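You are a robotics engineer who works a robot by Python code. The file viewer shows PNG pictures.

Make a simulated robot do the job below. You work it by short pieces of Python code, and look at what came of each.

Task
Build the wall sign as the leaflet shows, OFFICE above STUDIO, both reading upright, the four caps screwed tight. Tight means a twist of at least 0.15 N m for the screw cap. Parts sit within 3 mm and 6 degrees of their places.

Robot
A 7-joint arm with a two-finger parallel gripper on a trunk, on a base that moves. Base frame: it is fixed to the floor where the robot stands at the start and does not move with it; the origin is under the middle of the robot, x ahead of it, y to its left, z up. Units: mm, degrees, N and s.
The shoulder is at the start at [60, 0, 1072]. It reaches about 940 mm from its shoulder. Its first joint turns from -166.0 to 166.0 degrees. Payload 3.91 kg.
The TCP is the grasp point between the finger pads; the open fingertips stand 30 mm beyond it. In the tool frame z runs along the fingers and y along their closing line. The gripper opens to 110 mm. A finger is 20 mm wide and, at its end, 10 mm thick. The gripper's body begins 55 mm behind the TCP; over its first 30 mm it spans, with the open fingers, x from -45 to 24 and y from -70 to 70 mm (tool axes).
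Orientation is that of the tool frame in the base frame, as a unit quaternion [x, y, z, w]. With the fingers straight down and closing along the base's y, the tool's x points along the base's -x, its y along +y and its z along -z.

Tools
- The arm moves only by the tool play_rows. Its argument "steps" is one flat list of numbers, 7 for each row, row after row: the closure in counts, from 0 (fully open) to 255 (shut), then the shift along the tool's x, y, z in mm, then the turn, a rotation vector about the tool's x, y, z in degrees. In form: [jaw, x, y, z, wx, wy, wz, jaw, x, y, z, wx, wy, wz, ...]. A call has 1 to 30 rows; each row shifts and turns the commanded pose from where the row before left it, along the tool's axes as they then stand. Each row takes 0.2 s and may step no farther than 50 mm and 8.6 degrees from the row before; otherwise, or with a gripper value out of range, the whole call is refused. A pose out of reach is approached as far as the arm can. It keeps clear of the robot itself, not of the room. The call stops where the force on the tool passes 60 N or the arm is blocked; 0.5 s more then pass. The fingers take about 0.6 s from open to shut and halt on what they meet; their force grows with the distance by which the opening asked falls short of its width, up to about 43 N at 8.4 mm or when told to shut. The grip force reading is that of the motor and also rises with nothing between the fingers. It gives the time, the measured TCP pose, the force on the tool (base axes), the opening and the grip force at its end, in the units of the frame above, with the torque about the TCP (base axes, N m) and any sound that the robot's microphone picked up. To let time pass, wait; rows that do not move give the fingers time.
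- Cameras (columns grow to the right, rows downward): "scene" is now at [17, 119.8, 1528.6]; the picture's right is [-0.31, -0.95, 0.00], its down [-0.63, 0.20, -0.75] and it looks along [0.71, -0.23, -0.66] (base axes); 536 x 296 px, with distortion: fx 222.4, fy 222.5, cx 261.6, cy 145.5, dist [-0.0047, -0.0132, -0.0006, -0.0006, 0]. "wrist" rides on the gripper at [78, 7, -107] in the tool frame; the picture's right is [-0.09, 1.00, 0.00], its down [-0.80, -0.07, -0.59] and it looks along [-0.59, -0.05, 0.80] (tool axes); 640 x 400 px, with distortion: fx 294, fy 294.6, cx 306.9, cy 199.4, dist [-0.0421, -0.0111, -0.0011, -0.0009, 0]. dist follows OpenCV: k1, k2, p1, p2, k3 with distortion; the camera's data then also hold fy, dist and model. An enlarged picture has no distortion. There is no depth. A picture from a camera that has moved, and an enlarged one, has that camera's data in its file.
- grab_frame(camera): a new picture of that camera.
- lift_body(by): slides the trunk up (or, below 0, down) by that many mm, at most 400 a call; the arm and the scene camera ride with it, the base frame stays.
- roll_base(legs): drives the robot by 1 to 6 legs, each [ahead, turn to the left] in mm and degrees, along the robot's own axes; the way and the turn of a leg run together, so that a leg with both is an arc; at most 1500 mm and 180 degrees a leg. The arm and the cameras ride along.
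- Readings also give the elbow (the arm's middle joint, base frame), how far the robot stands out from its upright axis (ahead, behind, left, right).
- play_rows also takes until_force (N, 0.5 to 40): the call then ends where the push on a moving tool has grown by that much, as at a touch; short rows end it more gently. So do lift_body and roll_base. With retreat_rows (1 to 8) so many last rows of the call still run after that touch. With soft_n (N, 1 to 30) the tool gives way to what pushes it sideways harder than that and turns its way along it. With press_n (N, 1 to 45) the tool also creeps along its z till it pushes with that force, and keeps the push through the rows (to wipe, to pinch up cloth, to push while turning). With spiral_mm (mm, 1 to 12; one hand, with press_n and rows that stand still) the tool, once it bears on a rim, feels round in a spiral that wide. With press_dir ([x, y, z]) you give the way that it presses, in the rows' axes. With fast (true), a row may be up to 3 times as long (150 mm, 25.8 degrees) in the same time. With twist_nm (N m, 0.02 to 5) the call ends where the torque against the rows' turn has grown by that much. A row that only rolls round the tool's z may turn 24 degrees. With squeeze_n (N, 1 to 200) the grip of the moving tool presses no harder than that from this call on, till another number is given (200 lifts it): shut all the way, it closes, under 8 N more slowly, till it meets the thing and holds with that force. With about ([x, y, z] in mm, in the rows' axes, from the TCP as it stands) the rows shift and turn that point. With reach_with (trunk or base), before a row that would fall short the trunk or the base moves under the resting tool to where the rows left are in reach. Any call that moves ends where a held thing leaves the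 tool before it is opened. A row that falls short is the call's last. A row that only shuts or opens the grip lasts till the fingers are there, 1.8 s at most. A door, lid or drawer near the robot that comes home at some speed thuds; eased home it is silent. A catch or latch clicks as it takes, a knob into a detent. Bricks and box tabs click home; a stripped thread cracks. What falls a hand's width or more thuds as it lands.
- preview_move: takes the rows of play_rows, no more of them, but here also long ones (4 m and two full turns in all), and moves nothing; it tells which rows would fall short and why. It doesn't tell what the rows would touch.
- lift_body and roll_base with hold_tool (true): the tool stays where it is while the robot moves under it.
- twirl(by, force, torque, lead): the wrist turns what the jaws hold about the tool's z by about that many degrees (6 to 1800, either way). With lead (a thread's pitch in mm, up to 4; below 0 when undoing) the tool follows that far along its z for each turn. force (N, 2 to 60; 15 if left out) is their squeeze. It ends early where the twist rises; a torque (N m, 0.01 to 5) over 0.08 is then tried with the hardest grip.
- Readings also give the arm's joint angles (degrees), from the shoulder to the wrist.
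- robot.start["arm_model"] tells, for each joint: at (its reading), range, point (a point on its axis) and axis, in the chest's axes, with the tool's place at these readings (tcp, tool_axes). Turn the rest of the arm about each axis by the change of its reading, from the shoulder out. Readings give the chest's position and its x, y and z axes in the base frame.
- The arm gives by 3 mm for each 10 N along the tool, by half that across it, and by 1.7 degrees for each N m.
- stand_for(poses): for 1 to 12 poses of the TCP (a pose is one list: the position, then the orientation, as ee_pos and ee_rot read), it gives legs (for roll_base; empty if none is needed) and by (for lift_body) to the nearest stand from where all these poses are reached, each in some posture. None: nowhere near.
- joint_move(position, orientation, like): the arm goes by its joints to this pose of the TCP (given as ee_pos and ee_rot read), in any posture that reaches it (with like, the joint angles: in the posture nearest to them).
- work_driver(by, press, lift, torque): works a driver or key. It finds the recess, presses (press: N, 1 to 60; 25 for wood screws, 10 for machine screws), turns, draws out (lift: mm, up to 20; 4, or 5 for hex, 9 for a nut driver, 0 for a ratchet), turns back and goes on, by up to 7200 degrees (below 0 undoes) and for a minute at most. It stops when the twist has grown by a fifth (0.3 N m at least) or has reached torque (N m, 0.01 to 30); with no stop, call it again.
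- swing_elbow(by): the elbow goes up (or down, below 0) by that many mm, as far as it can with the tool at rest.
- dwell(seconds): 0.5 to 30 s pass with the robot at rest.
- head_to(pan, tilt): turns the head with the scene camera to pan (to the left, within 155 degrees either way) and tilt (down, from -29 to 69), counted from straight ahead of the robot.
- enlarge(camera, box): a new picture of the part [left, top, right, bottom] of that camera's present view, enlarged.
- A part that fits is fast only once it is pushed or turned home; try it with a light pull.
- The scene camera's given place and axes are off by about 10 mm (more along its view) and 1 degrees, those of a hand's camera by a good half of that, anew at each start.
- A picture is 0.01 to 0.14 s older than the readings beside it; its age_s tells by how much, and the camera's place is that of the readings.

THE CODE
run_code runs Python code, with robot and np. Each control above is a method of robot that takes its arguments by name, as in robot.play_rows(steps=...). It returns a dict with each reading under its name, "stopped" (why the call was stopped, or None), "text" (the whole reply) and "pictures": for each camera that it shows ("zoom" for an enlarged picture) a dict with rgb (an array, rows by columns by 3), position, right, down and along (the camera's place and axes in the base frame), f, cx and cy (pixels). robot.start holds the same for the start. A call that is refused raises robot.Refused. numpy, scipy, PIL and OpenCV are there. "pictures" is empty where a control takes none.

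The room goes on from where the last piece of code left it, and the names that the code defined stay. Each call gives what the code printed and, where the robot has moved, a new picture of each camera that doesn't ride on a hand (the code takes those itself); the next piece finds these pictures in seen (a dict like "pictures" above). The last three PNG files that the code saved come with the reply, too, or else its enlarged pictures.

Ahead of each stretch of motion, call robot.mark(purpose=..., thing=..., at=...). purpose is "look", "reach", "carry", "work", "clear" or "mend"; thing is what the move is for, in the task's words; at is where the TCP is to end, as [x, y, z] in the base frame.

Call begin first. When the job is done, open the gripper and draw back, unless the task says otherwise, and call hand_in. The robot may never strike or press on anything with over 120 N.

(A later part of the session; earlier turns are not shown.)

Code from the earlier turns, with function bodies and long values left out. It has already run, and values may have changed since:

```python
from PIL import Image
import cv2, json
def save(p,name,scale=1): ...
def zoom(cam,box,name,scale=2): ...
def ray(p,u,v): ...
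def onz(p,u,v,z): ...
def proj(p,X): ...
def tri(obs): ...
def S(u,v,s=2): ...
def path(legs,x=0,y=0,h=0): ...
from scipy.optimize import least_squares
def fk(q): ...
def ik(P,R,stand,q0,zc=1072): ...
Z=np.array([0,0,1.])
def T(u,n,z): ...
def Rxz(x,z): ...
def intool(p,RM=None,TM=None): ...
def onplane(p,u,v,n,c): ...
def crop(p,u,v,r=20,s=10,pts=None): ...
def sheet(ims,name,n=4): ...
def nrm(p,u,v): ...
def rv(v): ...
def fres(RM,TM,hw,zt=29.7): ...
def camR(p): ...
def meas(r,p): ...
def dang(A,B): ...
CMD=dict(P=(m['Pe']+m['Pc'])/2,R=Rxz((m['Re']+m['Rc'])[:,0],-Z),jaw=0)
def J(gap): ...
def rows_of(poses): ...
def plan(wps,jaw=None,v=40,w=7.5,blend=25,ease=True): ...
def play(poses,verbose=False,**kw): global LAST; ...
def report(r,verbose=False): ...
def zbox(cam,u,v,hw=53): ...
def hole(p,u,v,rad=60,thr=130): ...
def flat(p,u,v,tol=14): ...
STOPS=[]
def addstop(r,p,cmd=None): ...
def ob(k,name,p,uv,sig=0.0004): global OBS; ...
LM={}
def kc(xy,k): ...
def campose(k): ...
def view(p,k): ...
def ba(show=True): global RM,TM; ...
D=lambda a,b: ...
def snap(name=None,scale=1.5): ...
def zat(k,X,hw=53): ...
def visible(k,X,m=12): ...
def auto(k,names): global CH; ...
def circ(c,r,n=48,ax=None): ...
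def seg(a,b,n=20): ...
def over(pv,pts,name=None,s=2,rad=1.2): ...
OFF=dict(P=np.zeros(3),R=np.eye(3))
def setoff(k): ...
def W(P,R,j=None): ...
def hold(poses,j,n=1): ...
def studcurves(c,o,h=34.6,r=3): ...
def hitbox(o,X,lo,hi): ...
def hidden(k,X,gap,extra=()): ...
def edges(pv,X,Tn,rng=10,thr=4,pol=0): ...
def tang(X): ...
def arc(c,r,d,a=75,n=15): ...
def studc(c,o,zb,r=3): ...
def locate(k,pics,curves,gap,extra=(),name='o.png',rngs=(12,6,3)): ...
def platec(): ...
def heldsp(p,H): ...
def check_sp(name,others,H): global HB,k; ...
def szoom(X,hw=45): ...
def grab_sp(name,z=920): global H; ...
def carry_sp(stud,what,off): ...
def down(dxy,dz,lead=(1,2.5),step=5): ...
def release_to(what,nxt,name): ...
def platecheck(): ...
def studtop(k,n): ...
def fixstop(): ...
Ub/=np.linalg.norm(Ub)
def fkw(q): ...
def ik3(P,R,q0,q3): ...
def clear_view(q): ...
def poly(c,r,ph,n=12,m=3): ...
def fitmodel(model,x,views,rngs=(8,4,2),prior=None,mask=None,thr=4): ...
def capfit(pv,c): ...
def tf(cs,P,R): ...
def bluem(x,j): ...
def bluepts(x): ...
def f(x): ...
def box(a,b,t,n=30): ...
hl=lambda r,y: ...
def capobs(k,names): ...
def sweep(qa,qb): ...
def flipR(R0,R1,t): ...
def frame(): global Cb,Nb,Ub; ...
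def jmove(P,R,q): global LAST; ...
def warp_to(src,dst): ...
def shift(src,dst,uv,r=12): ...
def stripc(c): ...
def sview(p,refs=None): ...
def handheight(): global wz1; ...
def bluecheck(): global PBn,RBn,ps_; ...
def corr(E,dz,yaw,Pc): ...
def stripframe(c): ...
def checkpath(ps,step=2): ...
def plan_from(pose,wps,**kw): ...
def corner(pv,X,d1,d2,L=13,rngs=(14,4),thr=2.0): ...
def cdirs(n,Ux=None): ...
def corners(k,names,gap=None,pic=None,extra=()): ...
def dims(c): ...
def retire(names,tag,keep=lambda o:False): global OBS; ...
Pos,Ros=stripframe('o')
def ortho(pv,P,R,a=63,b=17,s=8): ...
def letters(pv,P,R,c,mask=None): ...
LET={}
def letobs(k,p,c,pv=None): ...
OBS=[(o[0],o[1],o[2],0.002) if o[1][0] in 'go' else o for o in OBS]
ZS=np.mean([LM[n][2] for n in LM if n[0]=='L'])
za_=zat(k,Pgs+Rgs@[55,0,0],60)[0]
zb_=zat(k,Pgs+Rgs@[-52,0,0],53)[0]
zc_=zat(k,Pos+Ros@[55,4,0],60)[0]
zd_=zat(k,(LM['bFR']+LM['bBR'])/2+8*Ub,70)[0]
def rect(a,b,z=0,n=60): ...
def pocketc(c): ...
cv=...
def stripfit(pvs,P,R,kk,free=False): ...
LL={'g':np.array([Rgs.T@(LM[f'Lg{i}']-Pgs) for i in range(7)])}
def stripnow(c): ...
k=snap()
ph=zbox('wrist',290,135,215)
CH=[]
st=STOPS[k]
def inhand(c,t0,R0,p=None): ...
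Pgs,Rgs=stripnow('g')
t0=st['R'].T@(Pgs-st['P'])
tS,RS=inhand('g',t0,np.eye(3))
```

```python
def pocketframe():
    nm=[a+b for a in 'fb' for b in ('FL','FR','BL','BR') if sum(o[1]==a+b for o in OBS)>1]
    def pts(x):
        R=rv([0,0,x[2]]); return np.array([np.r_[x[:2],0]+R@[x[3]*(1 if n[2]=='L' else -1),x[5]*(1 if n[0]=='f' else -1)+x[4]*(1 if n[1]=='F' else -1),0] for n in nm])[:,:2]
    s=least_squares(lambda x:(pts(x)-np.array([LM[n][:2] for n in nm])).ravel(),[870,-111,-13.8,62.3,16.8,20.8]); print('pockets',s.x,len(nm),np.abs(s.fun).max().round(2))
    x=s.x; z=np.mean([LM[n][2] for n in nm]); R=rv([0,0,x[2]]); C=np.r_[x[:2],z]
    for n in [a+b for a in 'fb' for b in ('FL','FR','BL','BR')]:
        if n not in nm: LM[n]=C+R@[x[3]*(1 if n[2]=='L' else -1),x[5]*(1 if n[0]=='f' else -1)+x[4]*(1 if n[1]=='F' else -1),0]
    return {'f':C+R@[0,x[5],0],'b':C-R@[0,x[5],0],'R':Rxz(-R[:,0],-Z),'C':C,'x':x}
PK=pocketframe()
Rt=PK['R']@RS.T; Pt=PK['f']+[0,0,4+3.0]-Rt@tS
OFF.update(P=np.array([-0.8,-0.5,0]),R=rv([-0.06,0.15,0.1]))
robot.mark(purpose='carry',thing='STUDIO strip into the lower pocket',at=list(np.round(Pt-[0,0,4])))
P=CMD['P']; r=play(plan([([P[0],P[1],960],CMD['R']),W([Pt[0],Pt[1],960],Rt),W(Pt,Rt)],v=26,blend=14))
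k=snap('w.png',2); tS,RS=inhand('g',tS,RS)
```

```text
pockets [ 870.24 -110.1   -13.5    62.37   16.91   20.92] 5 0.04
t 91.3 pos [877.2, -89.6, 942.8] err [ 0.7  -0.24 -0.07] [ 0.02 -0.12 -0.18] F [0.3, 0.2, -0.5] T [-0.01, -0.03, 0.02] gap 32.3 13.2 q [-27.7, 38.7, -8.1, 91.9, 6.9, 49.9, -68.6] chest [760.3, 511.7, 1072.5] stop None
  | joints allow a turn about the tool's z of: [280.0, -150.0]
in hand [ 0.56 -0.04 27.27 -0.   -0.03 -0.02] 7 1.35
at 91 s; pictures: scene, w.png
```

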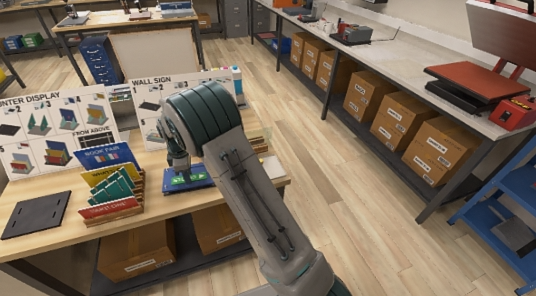

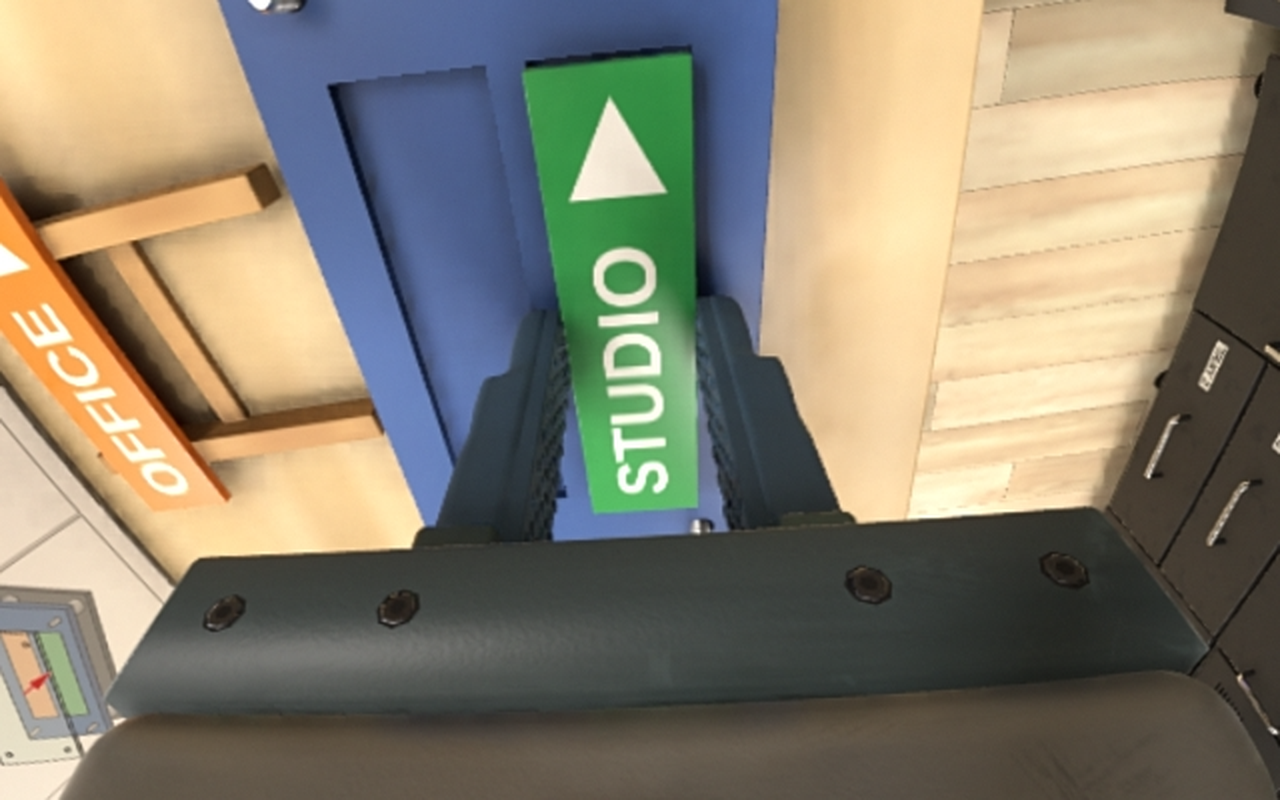

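```python
def pkcurves(c):
    x=PK['x']; a,b=x[3:5]; cs=[seg([-a+2,s_*b,0],[a-2,s_*b,0],80) for s_ in (1,-1)]+[seg([s_*a,-b+1,0],[s_*a,b-1,0],30) for s_ in (1,-1)]
    return tf(cs,PK[c],PK['R'])
def stripcheck(c,extra_curves=()):
    st=STOPS[k]; oc='b' if c=='f' else 'f'
    pics=[zat(k,PK['C']+PK['R']@[50,0,0],115)[0],zat(k,PK[oc]+PK['R']@[-25,0,0],130)[0]]
    bx=[(tS+[-62.2,-16.7,0],tS+[62.2,16.7,4])]
    locate(k,pics,pkcurves(oc)+pkcurves(c)[2:3]+list(extra_curves),34,bx,rngs=(10,5,2))
    Ps=st['P']+st['R']@(tS+RS@[0,0,4]); Rs=st['R']@RS; e=Ps-PK[c]; a=dang(Rs,PK['R']); print('strip bottom minus pocket top',e,a); setoff(k); return e,a
e,a=stripcheck('f')
```

```text
n 155 med 0.02 vs meas [-0.8  -0.19  0.22  0.    0.02  0.47] P [876.18 -90.07 942.67]
strip bottom minus pocket top [ 0.59 -0.17  2.79] [ 0.1  -0.19  0.24]
OFF [-0.32 -0.71 -0.2 ] [ 0.04 -0.04  0.32]
at 91 s; pictures: o.png
```

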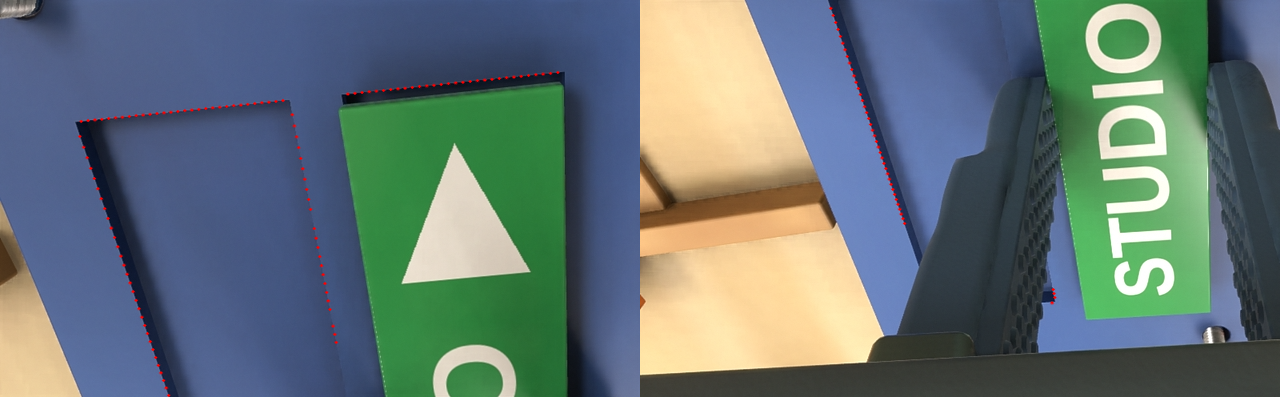

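```python
r=play([(CMD['P']-e+[0,0,0.8],rv([0,0,-a[2]*0.8])@CMD['R'],255)],until_force=4)
k=snap(); e,a=stripcheck('f')
```

```text
t 92.0 pos [875.6, -89.4, 941.2] err [-0.31 -0.21  0.32] [ 0.13 -0.14  0.01] F [-0.1, -0.4, 0.0] T [-0.01, 0.02, -0.01] gap 32.3 12.9 q [-27.6, 38.9, -8.1, 92.1, 6.9, 49.6, -68.7] chest [760.4, 511.5, 1072.5] stop None
  | joints allow a turn about the tool's z of: [280.0, -150.0]
n 158 med 0.31 vs meas [-0.67 -0.67 -0.38 -0.01 -0.02  0.21] P [875.23 -89.86 940.54]
strip bottom minus pocket top [-0.33  0.08  0.66] [ 0.17 -0.23 -0.04]
OFF [-0.68 -0.67 -0.33] [ 0.11 -0.08  0.23]
at 92 s; pictures: scene, o.png
```

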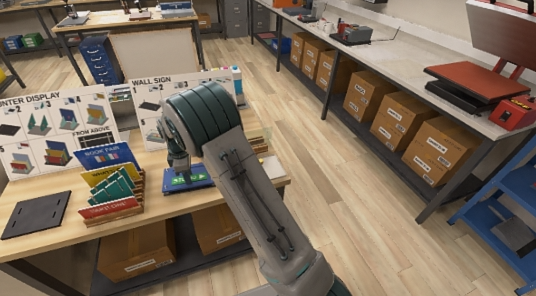

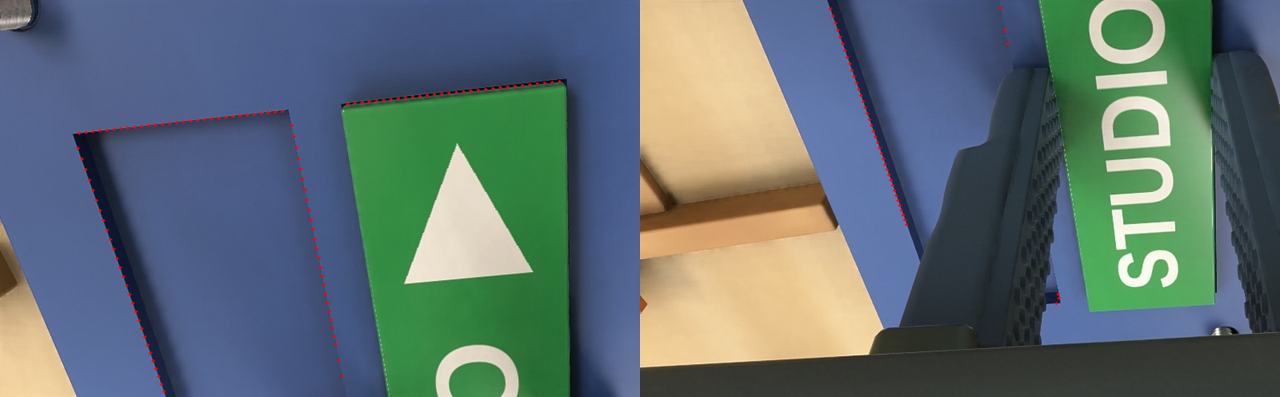

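```python
r=play([(CMD['P']+[0.2,-0.05,-1.8],CMD['R'],255)],until_force=3); fixstop()
k=snap(); tS,RS=inhand('g',tS,RS)
def stripcheck(c,extra_curves=(),own=False):
    st=STOPS[k]; oc='b' if c=='f' else 'f'
    pics=[zat(k,PK['C']+PK['R']@[50,0,0],115)[0],zat(k,PK[oc]+PK['R']@[-25,0,0],130)[0]]
    bx=[(tS+[-62.2,-16.7,0],tS+[62.2,16.7,4])]
    locate(k,pics,pkcurves(oc)+(pkcurves(c)[2:3] if own else [])+list(extra_curves),34,bx,rngs=(10,5,2))
    Ps=st['P']+st['R']@(tS+RS@[0,0,4]); Rs=st['R']@RS; e=Ps-PK[c]; a=dang(Rs,PK['R']); print('strip bottom minus pocket top',e,a); setoff(k); return e,a
e,a=stripcheck('f')
```

```text
t 92.5 pos [875.6, -89.5, 940.8] err [-0.51 -0.26  1.72] [ 0.02 -0.12  0.01] F [-0.9, -0.8, 1.5] T [-0.04, 0.04, -0.03] gap 32.3 13.5 q [-27.6, 39.0, -8.1, 92.1, 6.9, 49.5, -68.6] chest [760.4, 511.7, 1072.5] stop None
  | joints allow a turn about the tool's z of: [280.0, -150.0]
in hand [ 0.58 -0.05 27.25 -0.   -0.02 -0.03] 7 1.26
n 130 med 0.05 vs meas [-0.55 -0.76 -0.51  0.01  0.01  0.08] P [875.38 -90.03 940.07]
strip bottom minus pocket top [-0.23 -0.13  0.21] [ 0.1  -0.17 -0.18]
OFF [-0.73 -0.79  0.99] [ 0.04 -0.03  0.08]
at 92 s; pictures: scene, o.png
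```

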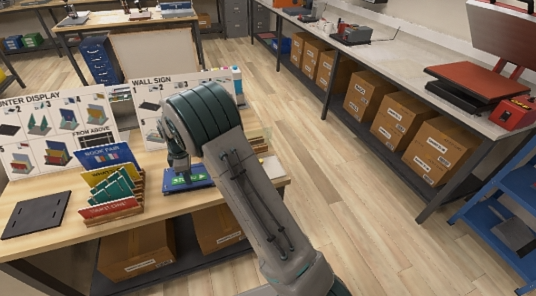

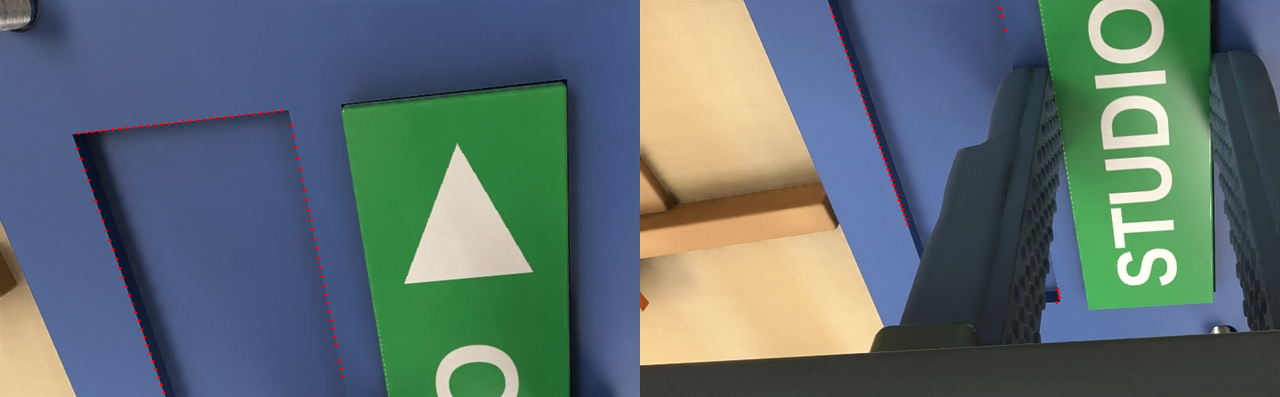

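```python
st=STOPS[k]; p=szoom(PK['f'],45); uv=proj(view(p,'s'),PK['f'])[0]
im=cv2.resize(p['rgb'][int(uv[1])-80:int(uv[1])+70,int(uv[0])-130:int(uv[0])+130],None,fx=5,fy=5,interpolation=cv2.INTER_CUBIC); Image.fromarray(im).save('s.png')
p1=zat(k,PK['f']+PK['R']@[58,0,0],53)[0]; p2=zat(k,PK['f']+PK['R']@[-52,0,0],53)[0]
sheet([p1['rgb'],p2['rgb']],'o.png',2)
```

```text
at 92 s; pictures: s.png, o.png
```

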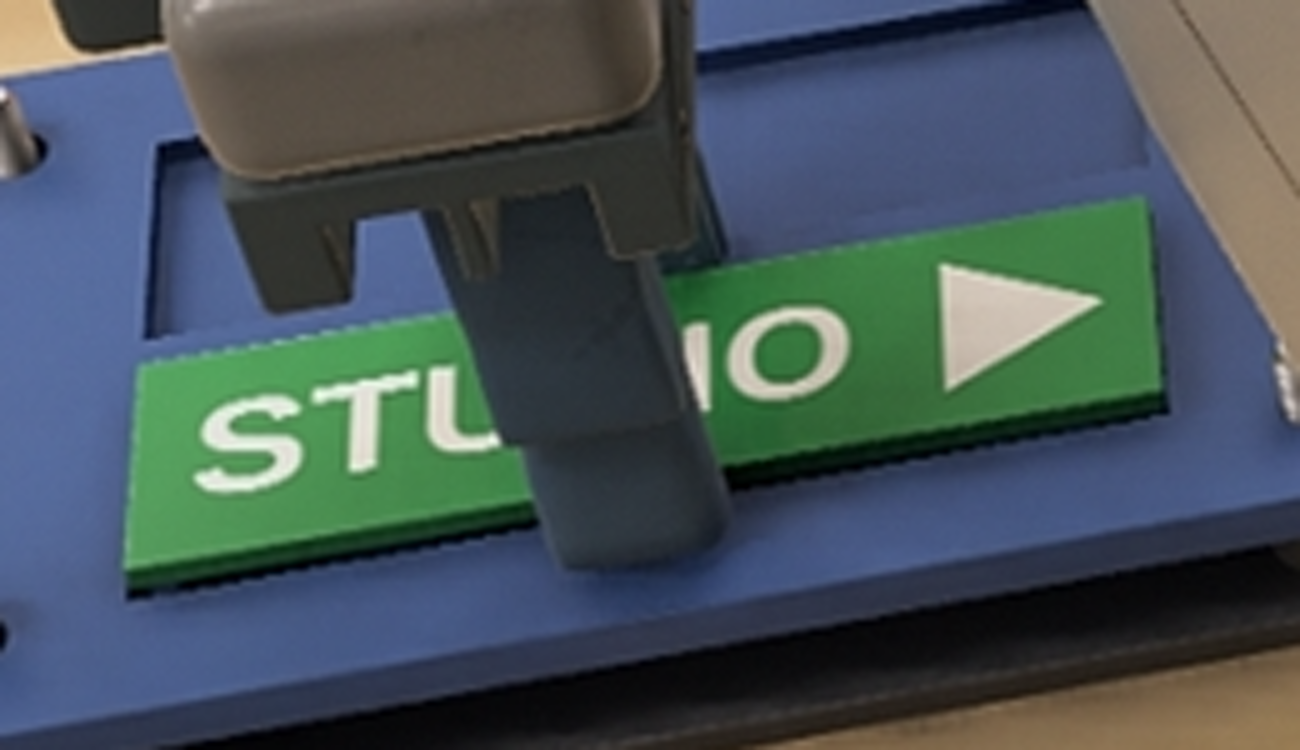

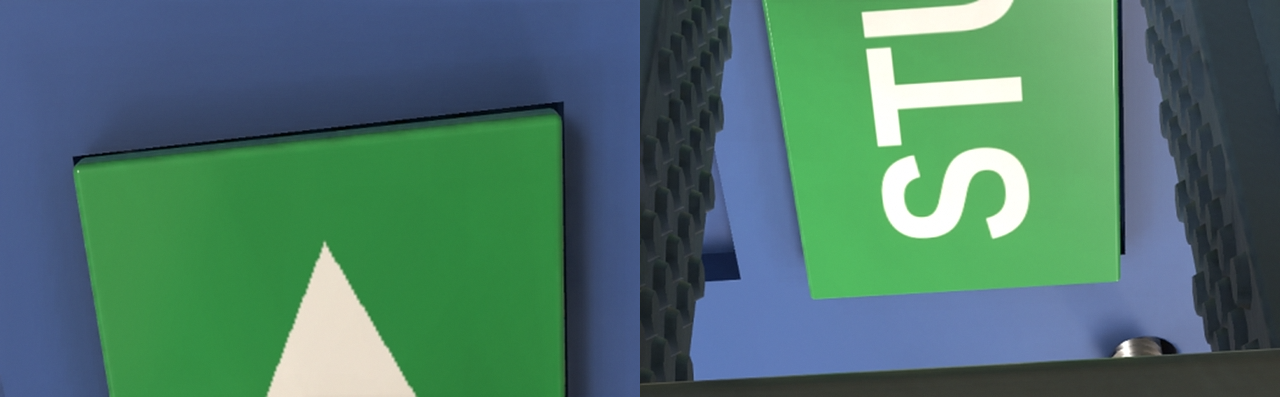

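```python
for zz in (31.25,31.5):
    print([onz(view(p1,None),*a,zz)-tS for a in ((73,156.5),(564,102))],[onz(view(p2,None),*a,zz)-tS for a in ((1125.5-640,254),(1123-640,20),(740-640,279))])
print([onz(view(p1,None),*a,tS[2]+.3)-tS for a in ((75,175),(110,390),(562,125),(566,390))],[onz(view(p2,None),*a,tS[2]+.3)-tS for a in ((1120-640,279),(812-640,297),(1118-640,20),(766-640,20))],onz(view(p1,None),320,133.5,tS[2]+3.6)-tS)
```

```text
[array([ 62.08, -16.82,   4.  ]), array([62.23, 16.98,  4.  ])] [array([-61.87,  17.46,   4.  ]), array([-29.7 ,  17.42,   4.  ]), array([-62.21, -24.46,   4.  ])]
[array([ 62.06, -16.86,   4.25]), array([62.2 , 17.01,  4.25])] [array([-62.13,  17.49,   4.25]), array([-29.9 ,  17.45,   4.25]), array([-62.47, -24.52,   4.25])]
[array([ 61.37, -16.31,   0.3 ]), array([ 47.62, -16.32,   0.3 ]), array([61.3 , 16.47,  0.3 ]), array([44.64, 16.53,  0.3 ])] [array([-61.72,  16.48,   0.3 ]), array([-61.73, -16.36,   0.3 ]), array([-26.7 ,  16.58,   0.3 ]), array([-23.85, -16.41,   0.3 ])] [61.94  0.33  3.6 ]
at 92 s; pictures: none, as the robot has not moved
```

```python
P1=CMD['P']+st['R']@[-0.2,0.35,0]; R1=rv([0,0,0.2])@CMD['R']
r=play([(P1+[0,0,1.2],R1,255),(P1-[0,0,0.6],R1,255)],until_force=4); fixstop()
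k=snap(); tS,RS=inhand('g',tS,RS); e,a=stripcheck('f')
def ends(c):
    global p1,p2
    p1=zat(k,PK[c]+PK['R']@[58,0,0],53)[0]; p2=zat(k,PK[c]+PK['R']@[-52,0,0],53)[0]; sheet([p1['rgb'],p2['rgb']],'o.png',2)
ends('f')
```

```text
t 93.4 pos [877.3, -88.7, 940.2] err [0.91 0.25 1.72] [-0.07  0.12 -0.19] F [-0.7, 0.8, 3.4] T [0.02, 0.05, -0.01] gap 32.3 13.2 q [-27.8, 38.9, -8.2, 92.2, 6.8, 49.3, -68.4] chest [760.4, 511.8, 1072.5] stop None
  | joints allow a turn about the tool's z of: [280.0, -150.0]
in hand [ 0.58 -0.05 27.24 -0.   -0.03 -0.02] 7 1.26
n 128 med 0.02 vs meas [-1.38 -0.32 -1.34  0.01  0.01  0.07] P [875.93 -89.3  939.66]
strip bottom minus pocket top [ 0.23  0.55 -0.18] [ 0.01 -0.02 -0.2 ]
OFF [-0.46 -0.36  1.19] [-0.05  0.13 -0.13]
at 93 s; pictures: scene, o.png
```

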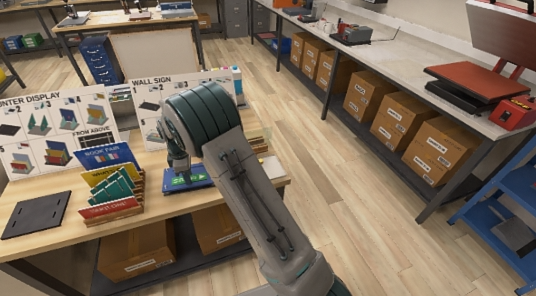

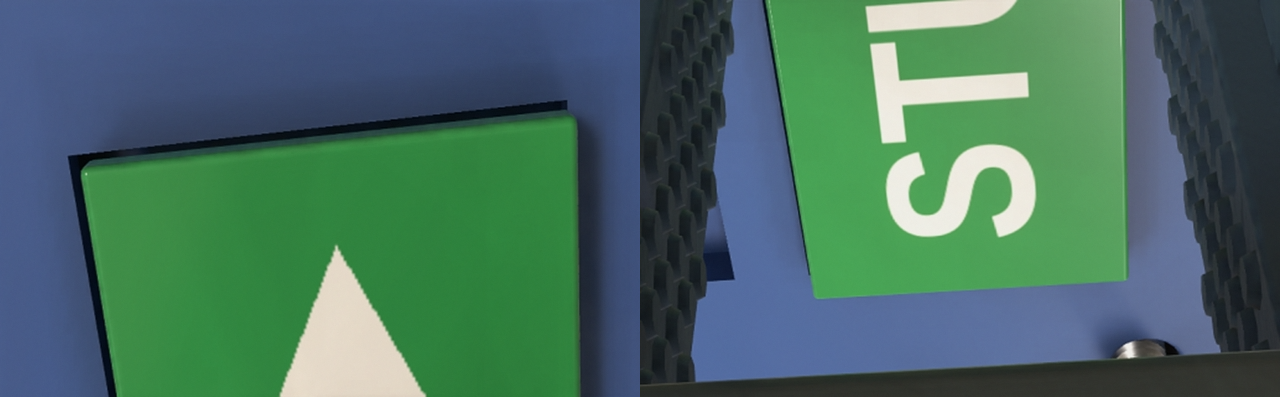

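```python
print([onz(view(p1,None),*a_,31.25)-tS for a_ in ((68,156),(567,100.5))],[onz(view(p2,None),*a_,31.25)-tS for a_ in ((809-640,274),(734-640,279))])
st=STOPS[k]; d=st['R']@[0.12,-0.62,0]
r=play([(CMD['P']+d/2,CMD['R'],255),(CMD['P']+d,CMD['R'],255)])
k=snap(); tS,RS=inhand('g',tS,RS); e,a=stripcheck('f'); ends('f')
```

```text
[array([ 62.32, -17.67,   4.01]), array([62.46, 16.19,  4.01])] [array([-62.26, -17.26,   4.01]), array([-62.34, -25.39,   4.01])]
t 94.0 pos [877.2, -88.7, 940.2] err [1.08 0.82 1.72] [-0.08  0.   -0.19] F [1.0, 0.9, 3.0] T [-0.02, 0.01, 0.02] gap 32.3 12.4 q [-27.7, 38.9, -8.1, 92.3, 6.8, 49.3, -68.5] chest [760.6, 511.8, 1072.5] stop None
  | joints allow a turn about the tool's z of: [280.0, -150.0]
in hand [ 0.57 -0.04 27.26  0.   -0.03 -0.03] 7 1.28
n 128 med 0.02 vs meas [-1.31 -0.26 -1.24  0.01  0.02  0.08] P [875.86 -89.25 939.8 ]
strip bottom minus pocket top [ 0.22  0.6  -0.07] [ 0.   -0.1  -0.15]
OFF [-0.27  0.27  1.32] [-0.06  0.05 -0.09]
at 94 s; pictures: scene, o.png
```

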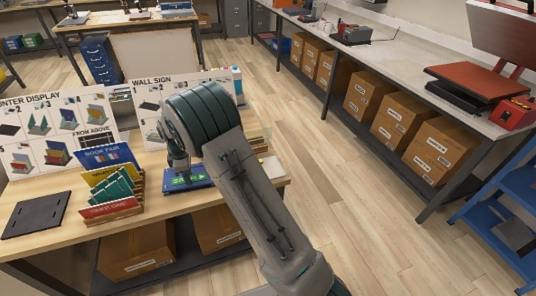

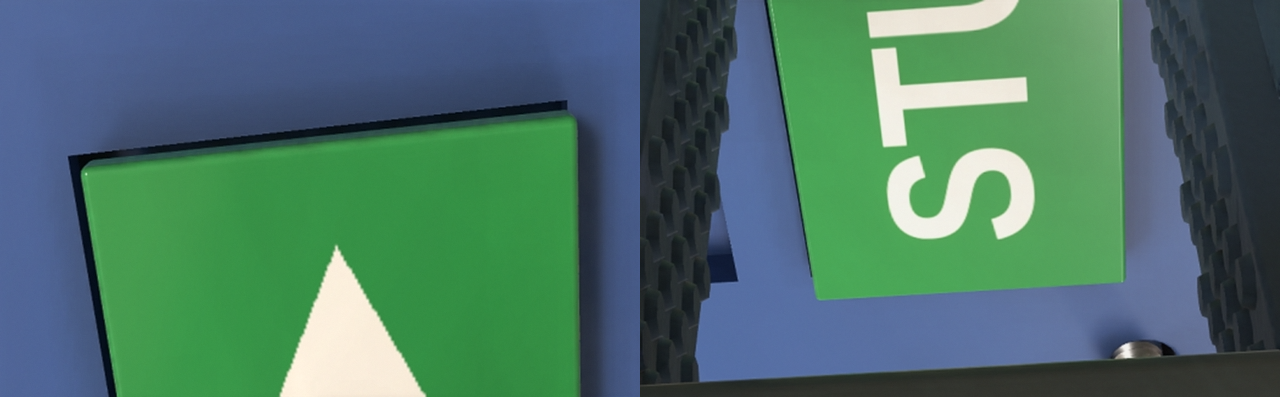

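```python
r=play([(CMD['P']+st['R']@[0,-0.15,0]+[0,0,1.1],CMD['R'],255)])
k=snap(); e,a=stripcheck('f'); ends('f')
```

```text
t 94.6 pos [876.0, -89.2, 939.2] err [-0.09  0.47 -0.38] [-0.08  0.   -0.19] F [1.4, 0.2, 0.5] T [-0.02, 0.0, 0.02] gap 32.3 13.0 q [-27.6, 38.9, -8.1, 92.2, 6.8, 49.4, -68.6] chest [760.4, 511.6, 1072.5] stop None
  | joints allow a turn about the tool's z of: [280.0, -150.0]
n 130 med 0.01 vs meas [-0.15 -0.3  -0.13  0.01  0.01  0.12] P [875.2  -89.54 939.72]
strip bottom minus pocket top [-0.47  0.31 -0.15] [ 0.   -0.05 -0.12]
OFF [-0.89  0.12  0.15] [-0.06  0.1  -0.06]
at 95 s; pictures: scene, o.png
```

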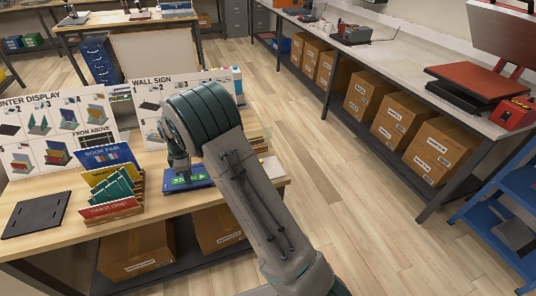

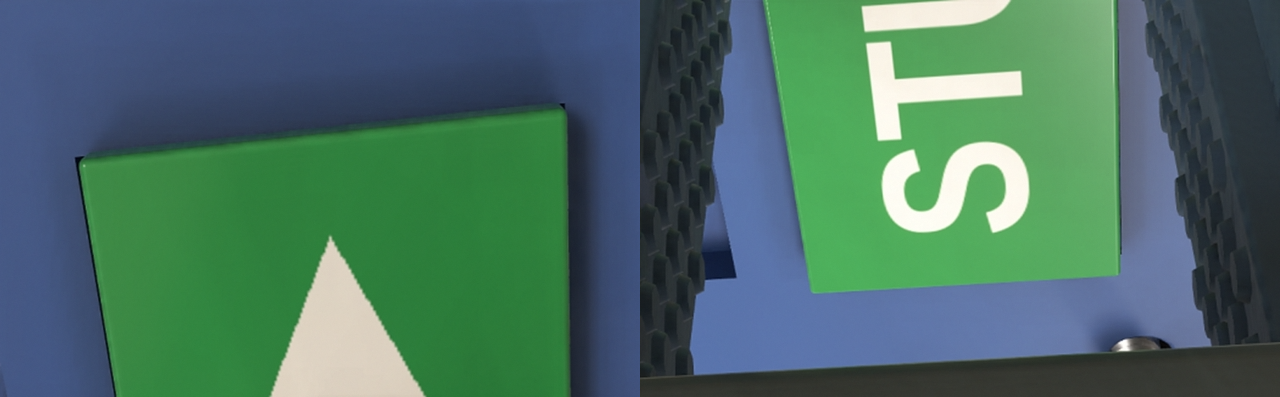

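```python
P1=CMD['P']+st['R']@[-0.35,-0.1,0]
r=play([(P1,CMD['R'],255),(P1-[0,0,1.2],CMD['R'],255)])
k=snap(); e,a=stripcheck('f'); ends('f')
```

```text
t 95.1 pos [875.3, -90.7, 939.6] err [-1.11 -0.85  1.22] [-0.07  0.12 -0.3 ] F [-0.8, 1.6, 2.1] T [0.0, 0.0, -0.05] gap 32.3 13.2 q [-27.6, 39.1, -8.1, 91.9, 6.8, 49.6, -68.5] chest [760.4, 511.7, 1072.5] stop None
  | joints allow a turn about the tool's z of: [280.0, -150.0]
n 132 med 0.01 vs meas [-0.02  0.07  0.26  0.    0.    0.11] P [874.79 -90.25 939.7 ]
strip bottom minus pocket top [-0.91 -0.39 -0.18] [ 0.02  0.02 -0.22]
OFF [-1.61 -0.4   1.32] [-0.04  0.16 -0.16]
at 95 s; pictures: scene, o.png
```

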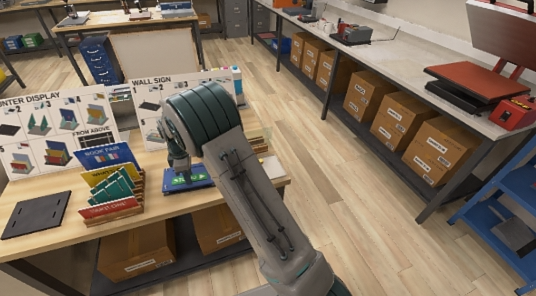

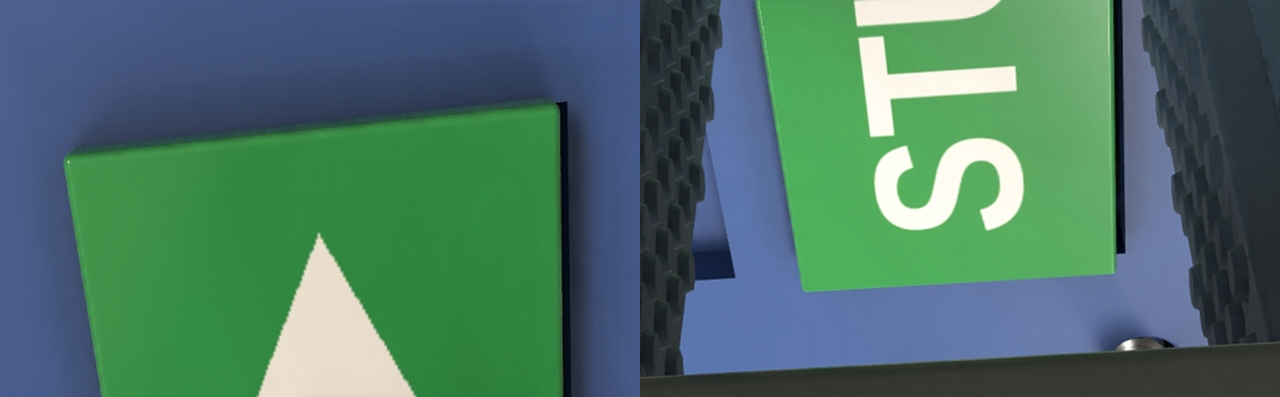

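```python
Up=-PK['R'][:,0]; Np=PK['R'][:,1]; Rlev=rv([0,0,0.15])@CMD['R']; Rtl=rv(0.6*Np)@Rlev
P1=CMD['P']+[0,0,1.0]
r=play([(P1+0.3*Np+0.2*Up,Rtl,255),(P1+0.8*Np+0.5*Up,Rtl,255)])
k=snap(); tS,RS=inhand('g',tS,RS); e,a=stripcheck('f'); ends('f'); print(e@Up,e@Np)
```

```text
t 95.7 pos [875.7, -90.4, 939.7] err [-1.38 -1.21  0.32] [-0.04 -0.02  0.  ] F [-0.5, -0.9, 1.1] T [-0.06, 0.04, -0.02] gap 32.3 12.9 q [-28.0, 39.1, -8.3, 91.8, 6.3, 49.8, -68.4] chest [760.4, 511.6, 1072.5] stop None
  | joints allow a turn about the tool's z of: [280.0, -150.0]
in hand [ 0.58 -0.04 27.25  0.   -0.01 -0.03] 7 1.34
n 128 med 0.0 vs meas [-0.66 -0.48  0.21 -0.    0.01  0.14] P [875.32 -90.63 939.81]
strip bottom minus pocket top [-0.68 -0.68 -0.03] [0.19 0.54 0.19]
OFF [-1.76 -1.44  0.43] [-0.02  0.08  0.11]
-0.4982429422318841 -0.8224445145900579
at 96 s; pictures: scene, o.png
```

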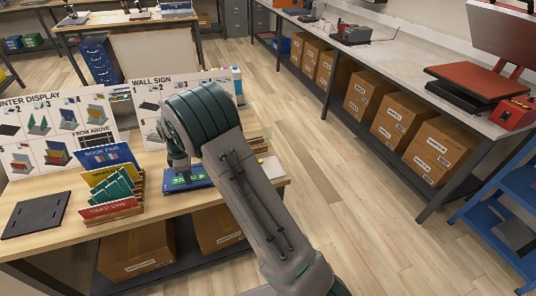

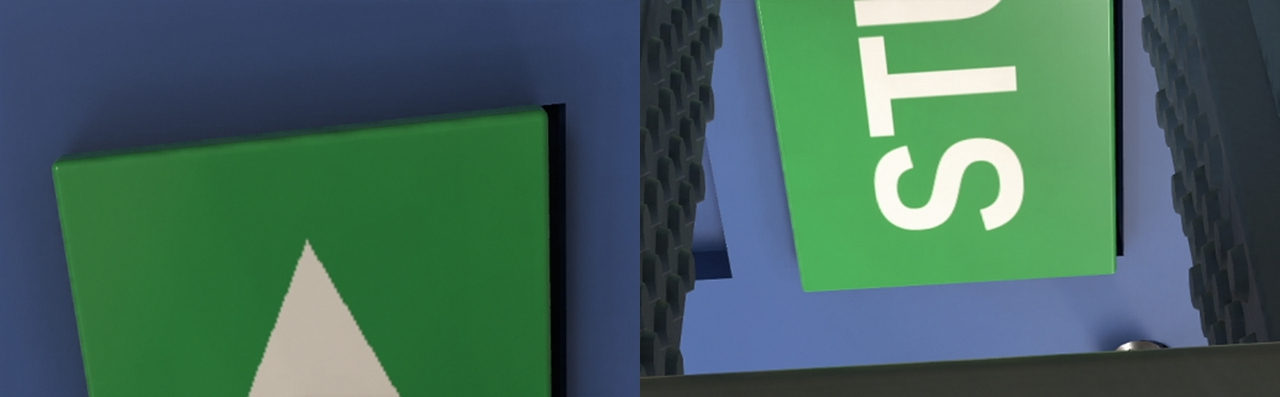

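```python
P1=CMD['P']-[0,0,0.3]
r=play([(P1+t*(1.5*Np+0.7*Up),Rtl,255) for t in (1/3,2/3,1)])
k=snap(); tS,RS=inhand('g',tS,RS); e,a=stripcheck('f'); ends('f'); print(e@Up,e@Np)
```

```text
t 96.8 pos [877.3, -86.2, 940.0] err [-0.81  1.69  0.92] [-0.05 -0.14  0.12] F [0.3, -0.5, 0.1] T [0.01, 0.0, 0.0] gap 32.3 13.0 q [-28.1, 38.9, -8.2, 92.3, 6.3, 49.6, -68.3] chest [760.5, 511.7, 1072.5] stop None
  | joints allow a turn about the tool's z of: [280.0, -150.0]
in hand [ 0.57 -0.05 27.25 -0.   -0.04 -0.02] 7 1.26
n 132 med 0.01 vs meas [-1.67 -1.42 -0.21  0.01  0.02  0.07] P [876.42 -88.59 939.87]
strip bottom minus pocket top [0.51 1.33 0.02] [0.15 0.37 0.27]
OFF [-1.69 -0.7   0.8 ] [-0.04 -0.06  0.2 ]
0.18339726998532901 1.416473523916698
at 97 s; pictures: scene, o.png
```

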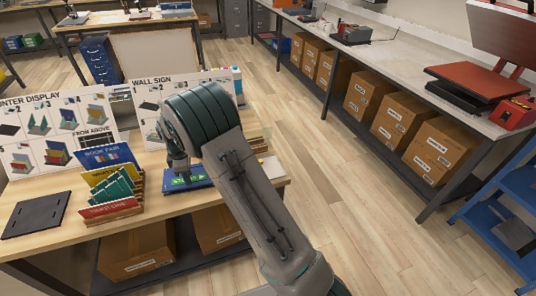

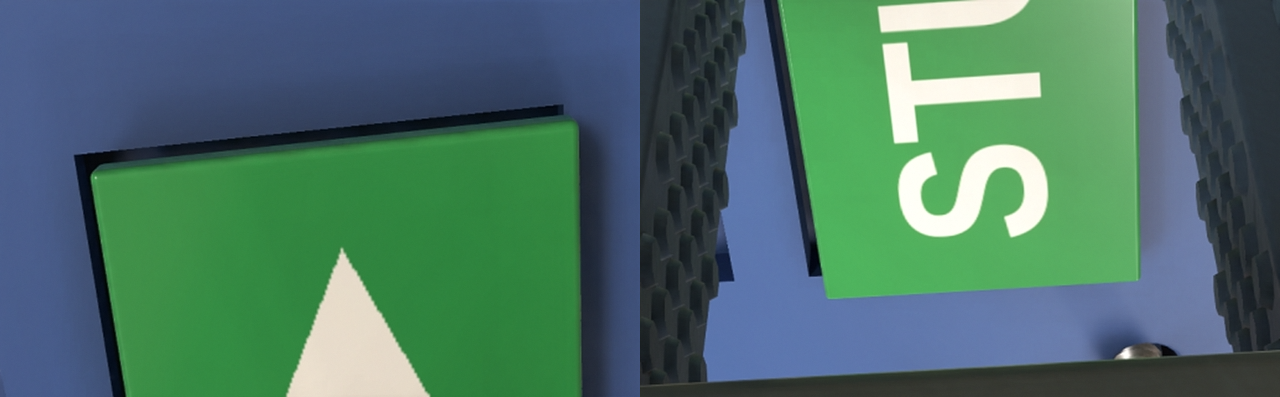

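```python
r=play(hold([],J(37)))
k=snap(); ends('f')
def sclose(X,name='s.png'):
    p=szoom(X,45); uv=proj(view(p,'s'),X)[0]
    im=cv2.resize(p['rgb'][max(0,int(uv[1])-100):int(uv[1])+90,int(uv[0])-180:int(uv[0])+180],None,fx=3.5,fy=3.5,interpolation=cv2.INTER_CUBIC); Image.fromarray(im).save(name); return p
sclose(PK['f']);
```

```text
t 97.4 pos [877.3, -88.2, 940.6] err [-0.81 -0.31  1.52] [-0.17 -0.12  0.12] F [0.3, 0.4, 3.7] T [-0.05, -0.03, 0.02] gap 37.1 0.0 q [-28.1, 39.0, -8.2, 92.1, 6.3, 49.6, -68.3] chest [760.4, 511.8, 1072.5] stop None
  | mean force: [0.37, 0.38, 1.5]
  | joints allow a turn about the tool's z of: [280.0, -150.0]
at 97 s; pictures: scene, o.png, s.png
```

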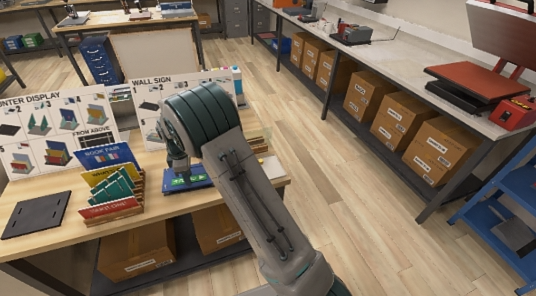

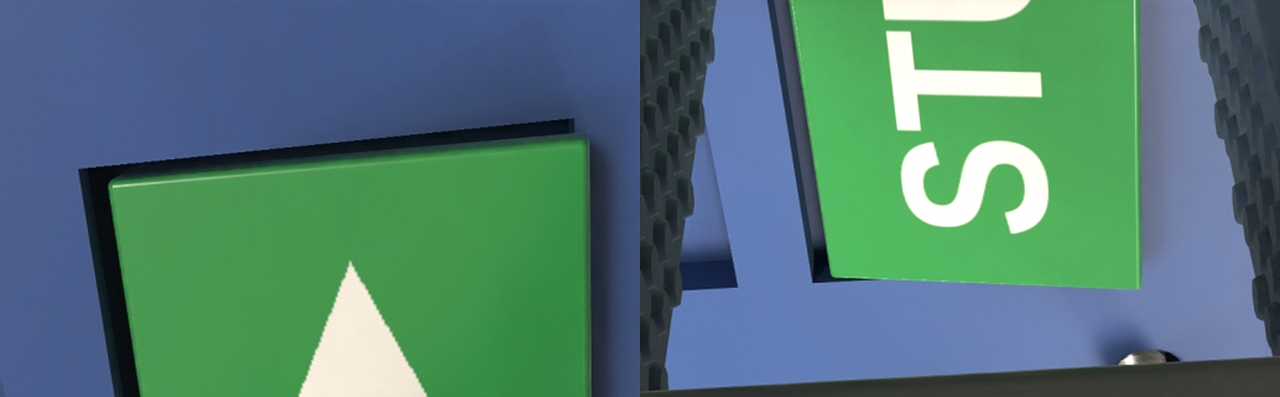

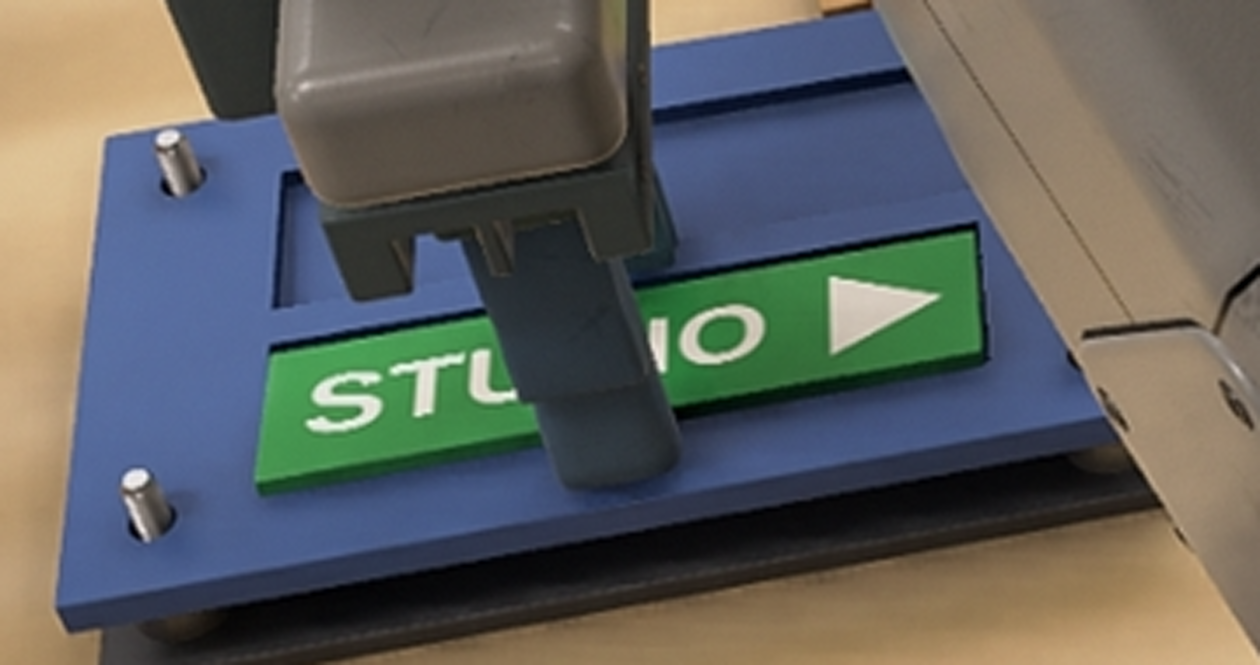

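```python
robot.mark(purpose='work',thing='STUDIO strip, nudged home into its pocket',at=list(np.round(CMD['P']-4.6*Np+[0,0,2])))
P1=CMD['P']+[0,0,1.9]
r=play([(P1-t*Np,CMD['R'],CMD['jaw']) for t in (1,3,4.6)])
k=snap(); ends('f'); sclose(PK['f']);
```

```text
t 98.4 pos [875.2, -93.3, 940.8] err [-1.84 -0.94 -0.18] [ 0.19 -0.05  0.12] F [-0.1, 0.1, -0.1] T [-0.01, -0.04, 0.01] gap 37.1 0.1 q [-27.7, 39.4, -8.1, 91.0, 6.2, 50.4, -68.5] chest [760.4, 511.5, 1072.5] stop None
  | joints allow a turn about the tool's z of: [280.0, -150.0]
at 98 s; pictures: scene, o.png, s.png
```

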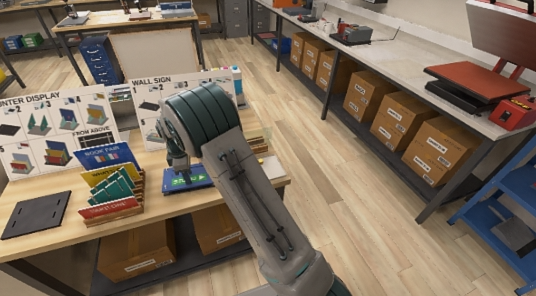

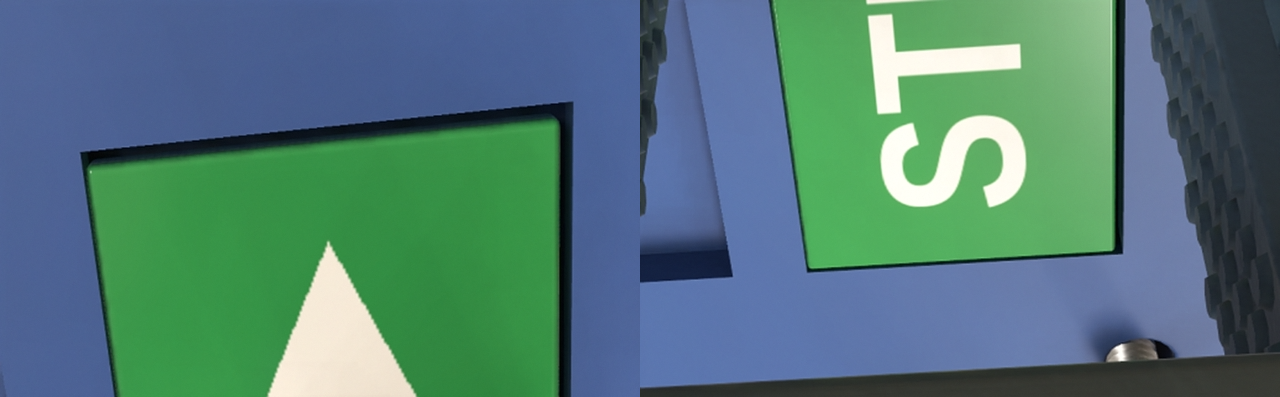

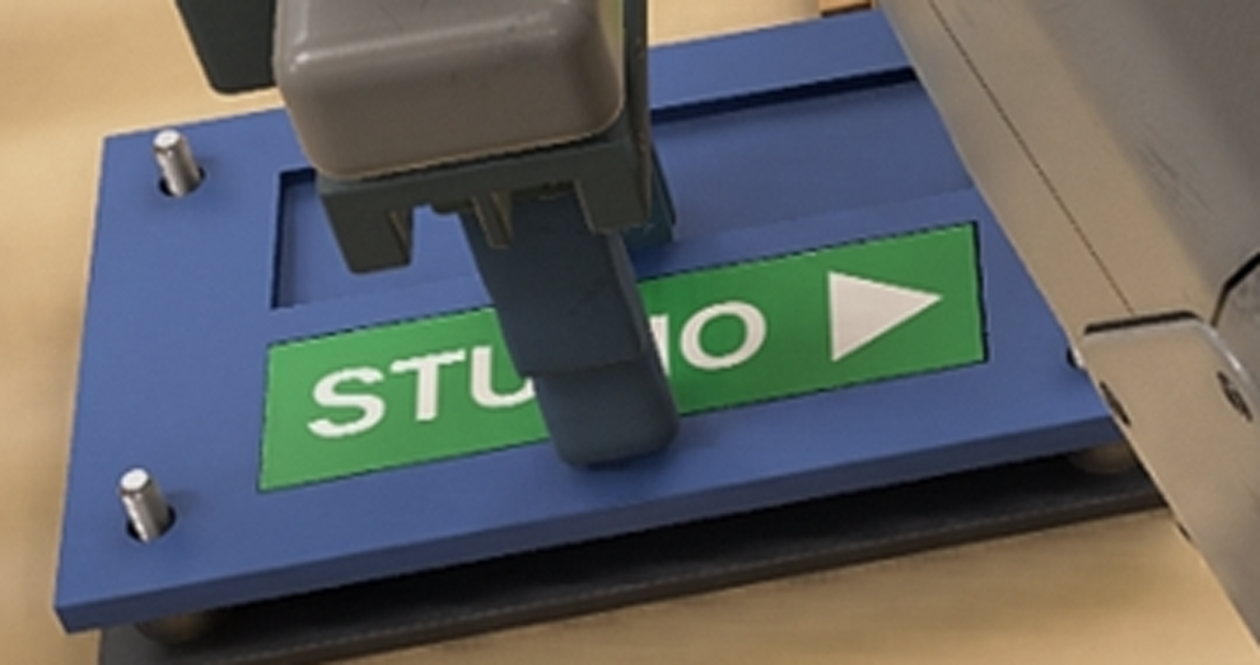

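```python
P=CMD['P']; robot.mark(purpose='reach',thing='OFFICE strip',at=[843,-265,924])
OFF.update(P=np.array([-1.5,-0.8,0.]),R=rv([0,0.05,0.1]))
r=play(plan([([P[0],P[1],962],CMD['R']),W([Pos[0],Pos[1],958],Ros),W(Pos+[0,0,35],Ros)],jaw=J(41),v=30,blend=18))
k=snap('w.png',1.2); ph=zbox('wrist',305,135,185); letobs(k,ph,'o'); ba(False); setoff(k); st=STOPS[k]
Pos[2]=np.mean([LM[f'Lo{i}'][2] for i in range(1,7)])
za_=zat(k,Pos+Ros@[55,0,0],60)[0]; zb_=zat(k,Pos+Ros@[-52,0,0],53)[0]
Pos,Ros=stripfit([view(za_,k),view(zb_,k)],Pos,Ros,k); LL['o']=np.array([Ros.T@(LM[f'Lo{i}']-Pos) for i in range(7)]); print(LL['o'].T)
t0=st['R'].T@(Pos-st['P']); print('strip in tool',t0,dang(st['R'].T@Ros,np.eye(3)))
```

```text
t 100.9 pos [844.7, -264.5, 929.6] err [ 0.5  -0.35  0.01] [-0.01 -0.06 -0.09] F [0.0, 0.0, 0.6] T [0.01, -0.01, 0.0] gap 41.3 0.1 q [-18.2, 71.1, -6.9, 29.3, 6.6, 79.8, -75.7] chest [760.4, 511.5, 1072.3] stop None
  | joints allow a turn about the tool's z of: [250.0, -100.0]
0 [-0.2   1.86];1 [-0.22  1.87];2 [-0.25  1.83];3 [-0.44  1.75];4 [-0.42  1.79];5 [-0.49  1.62];6 [-0.86  1.5 ];
rms 0.4 finger 0.63 TM [  76.11    3.83 -100.54] rot [0.42 0.31 0.27] k% [ 0.01 -0.16 -0.1 ] scene [ 5.81 12.25 17.02  0.82 -0.01 -0.34  0.42]
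outliers []
OFF [-0.53 -0.25 -0.23] [ 0.02  0.04 -0.2 ]
strip [-0.67  0.48 -0.14 61.9  16.45] 0.1 151
[[-46.19 -32.2  -18.88  -7.94   2.06  17.16  42.49]
 [ -0.09  -1.25  -1.23   0.04   0.03   0.03  -0.  ]
 [  0.     0.01   0.04  -0.06  -0.05   0.01   0.06]]
strip in tool [ 0.21 -0.22 34.75] [ 0.02  0.01 -0.44]
at 101 s; pictures: scene, w.png
```

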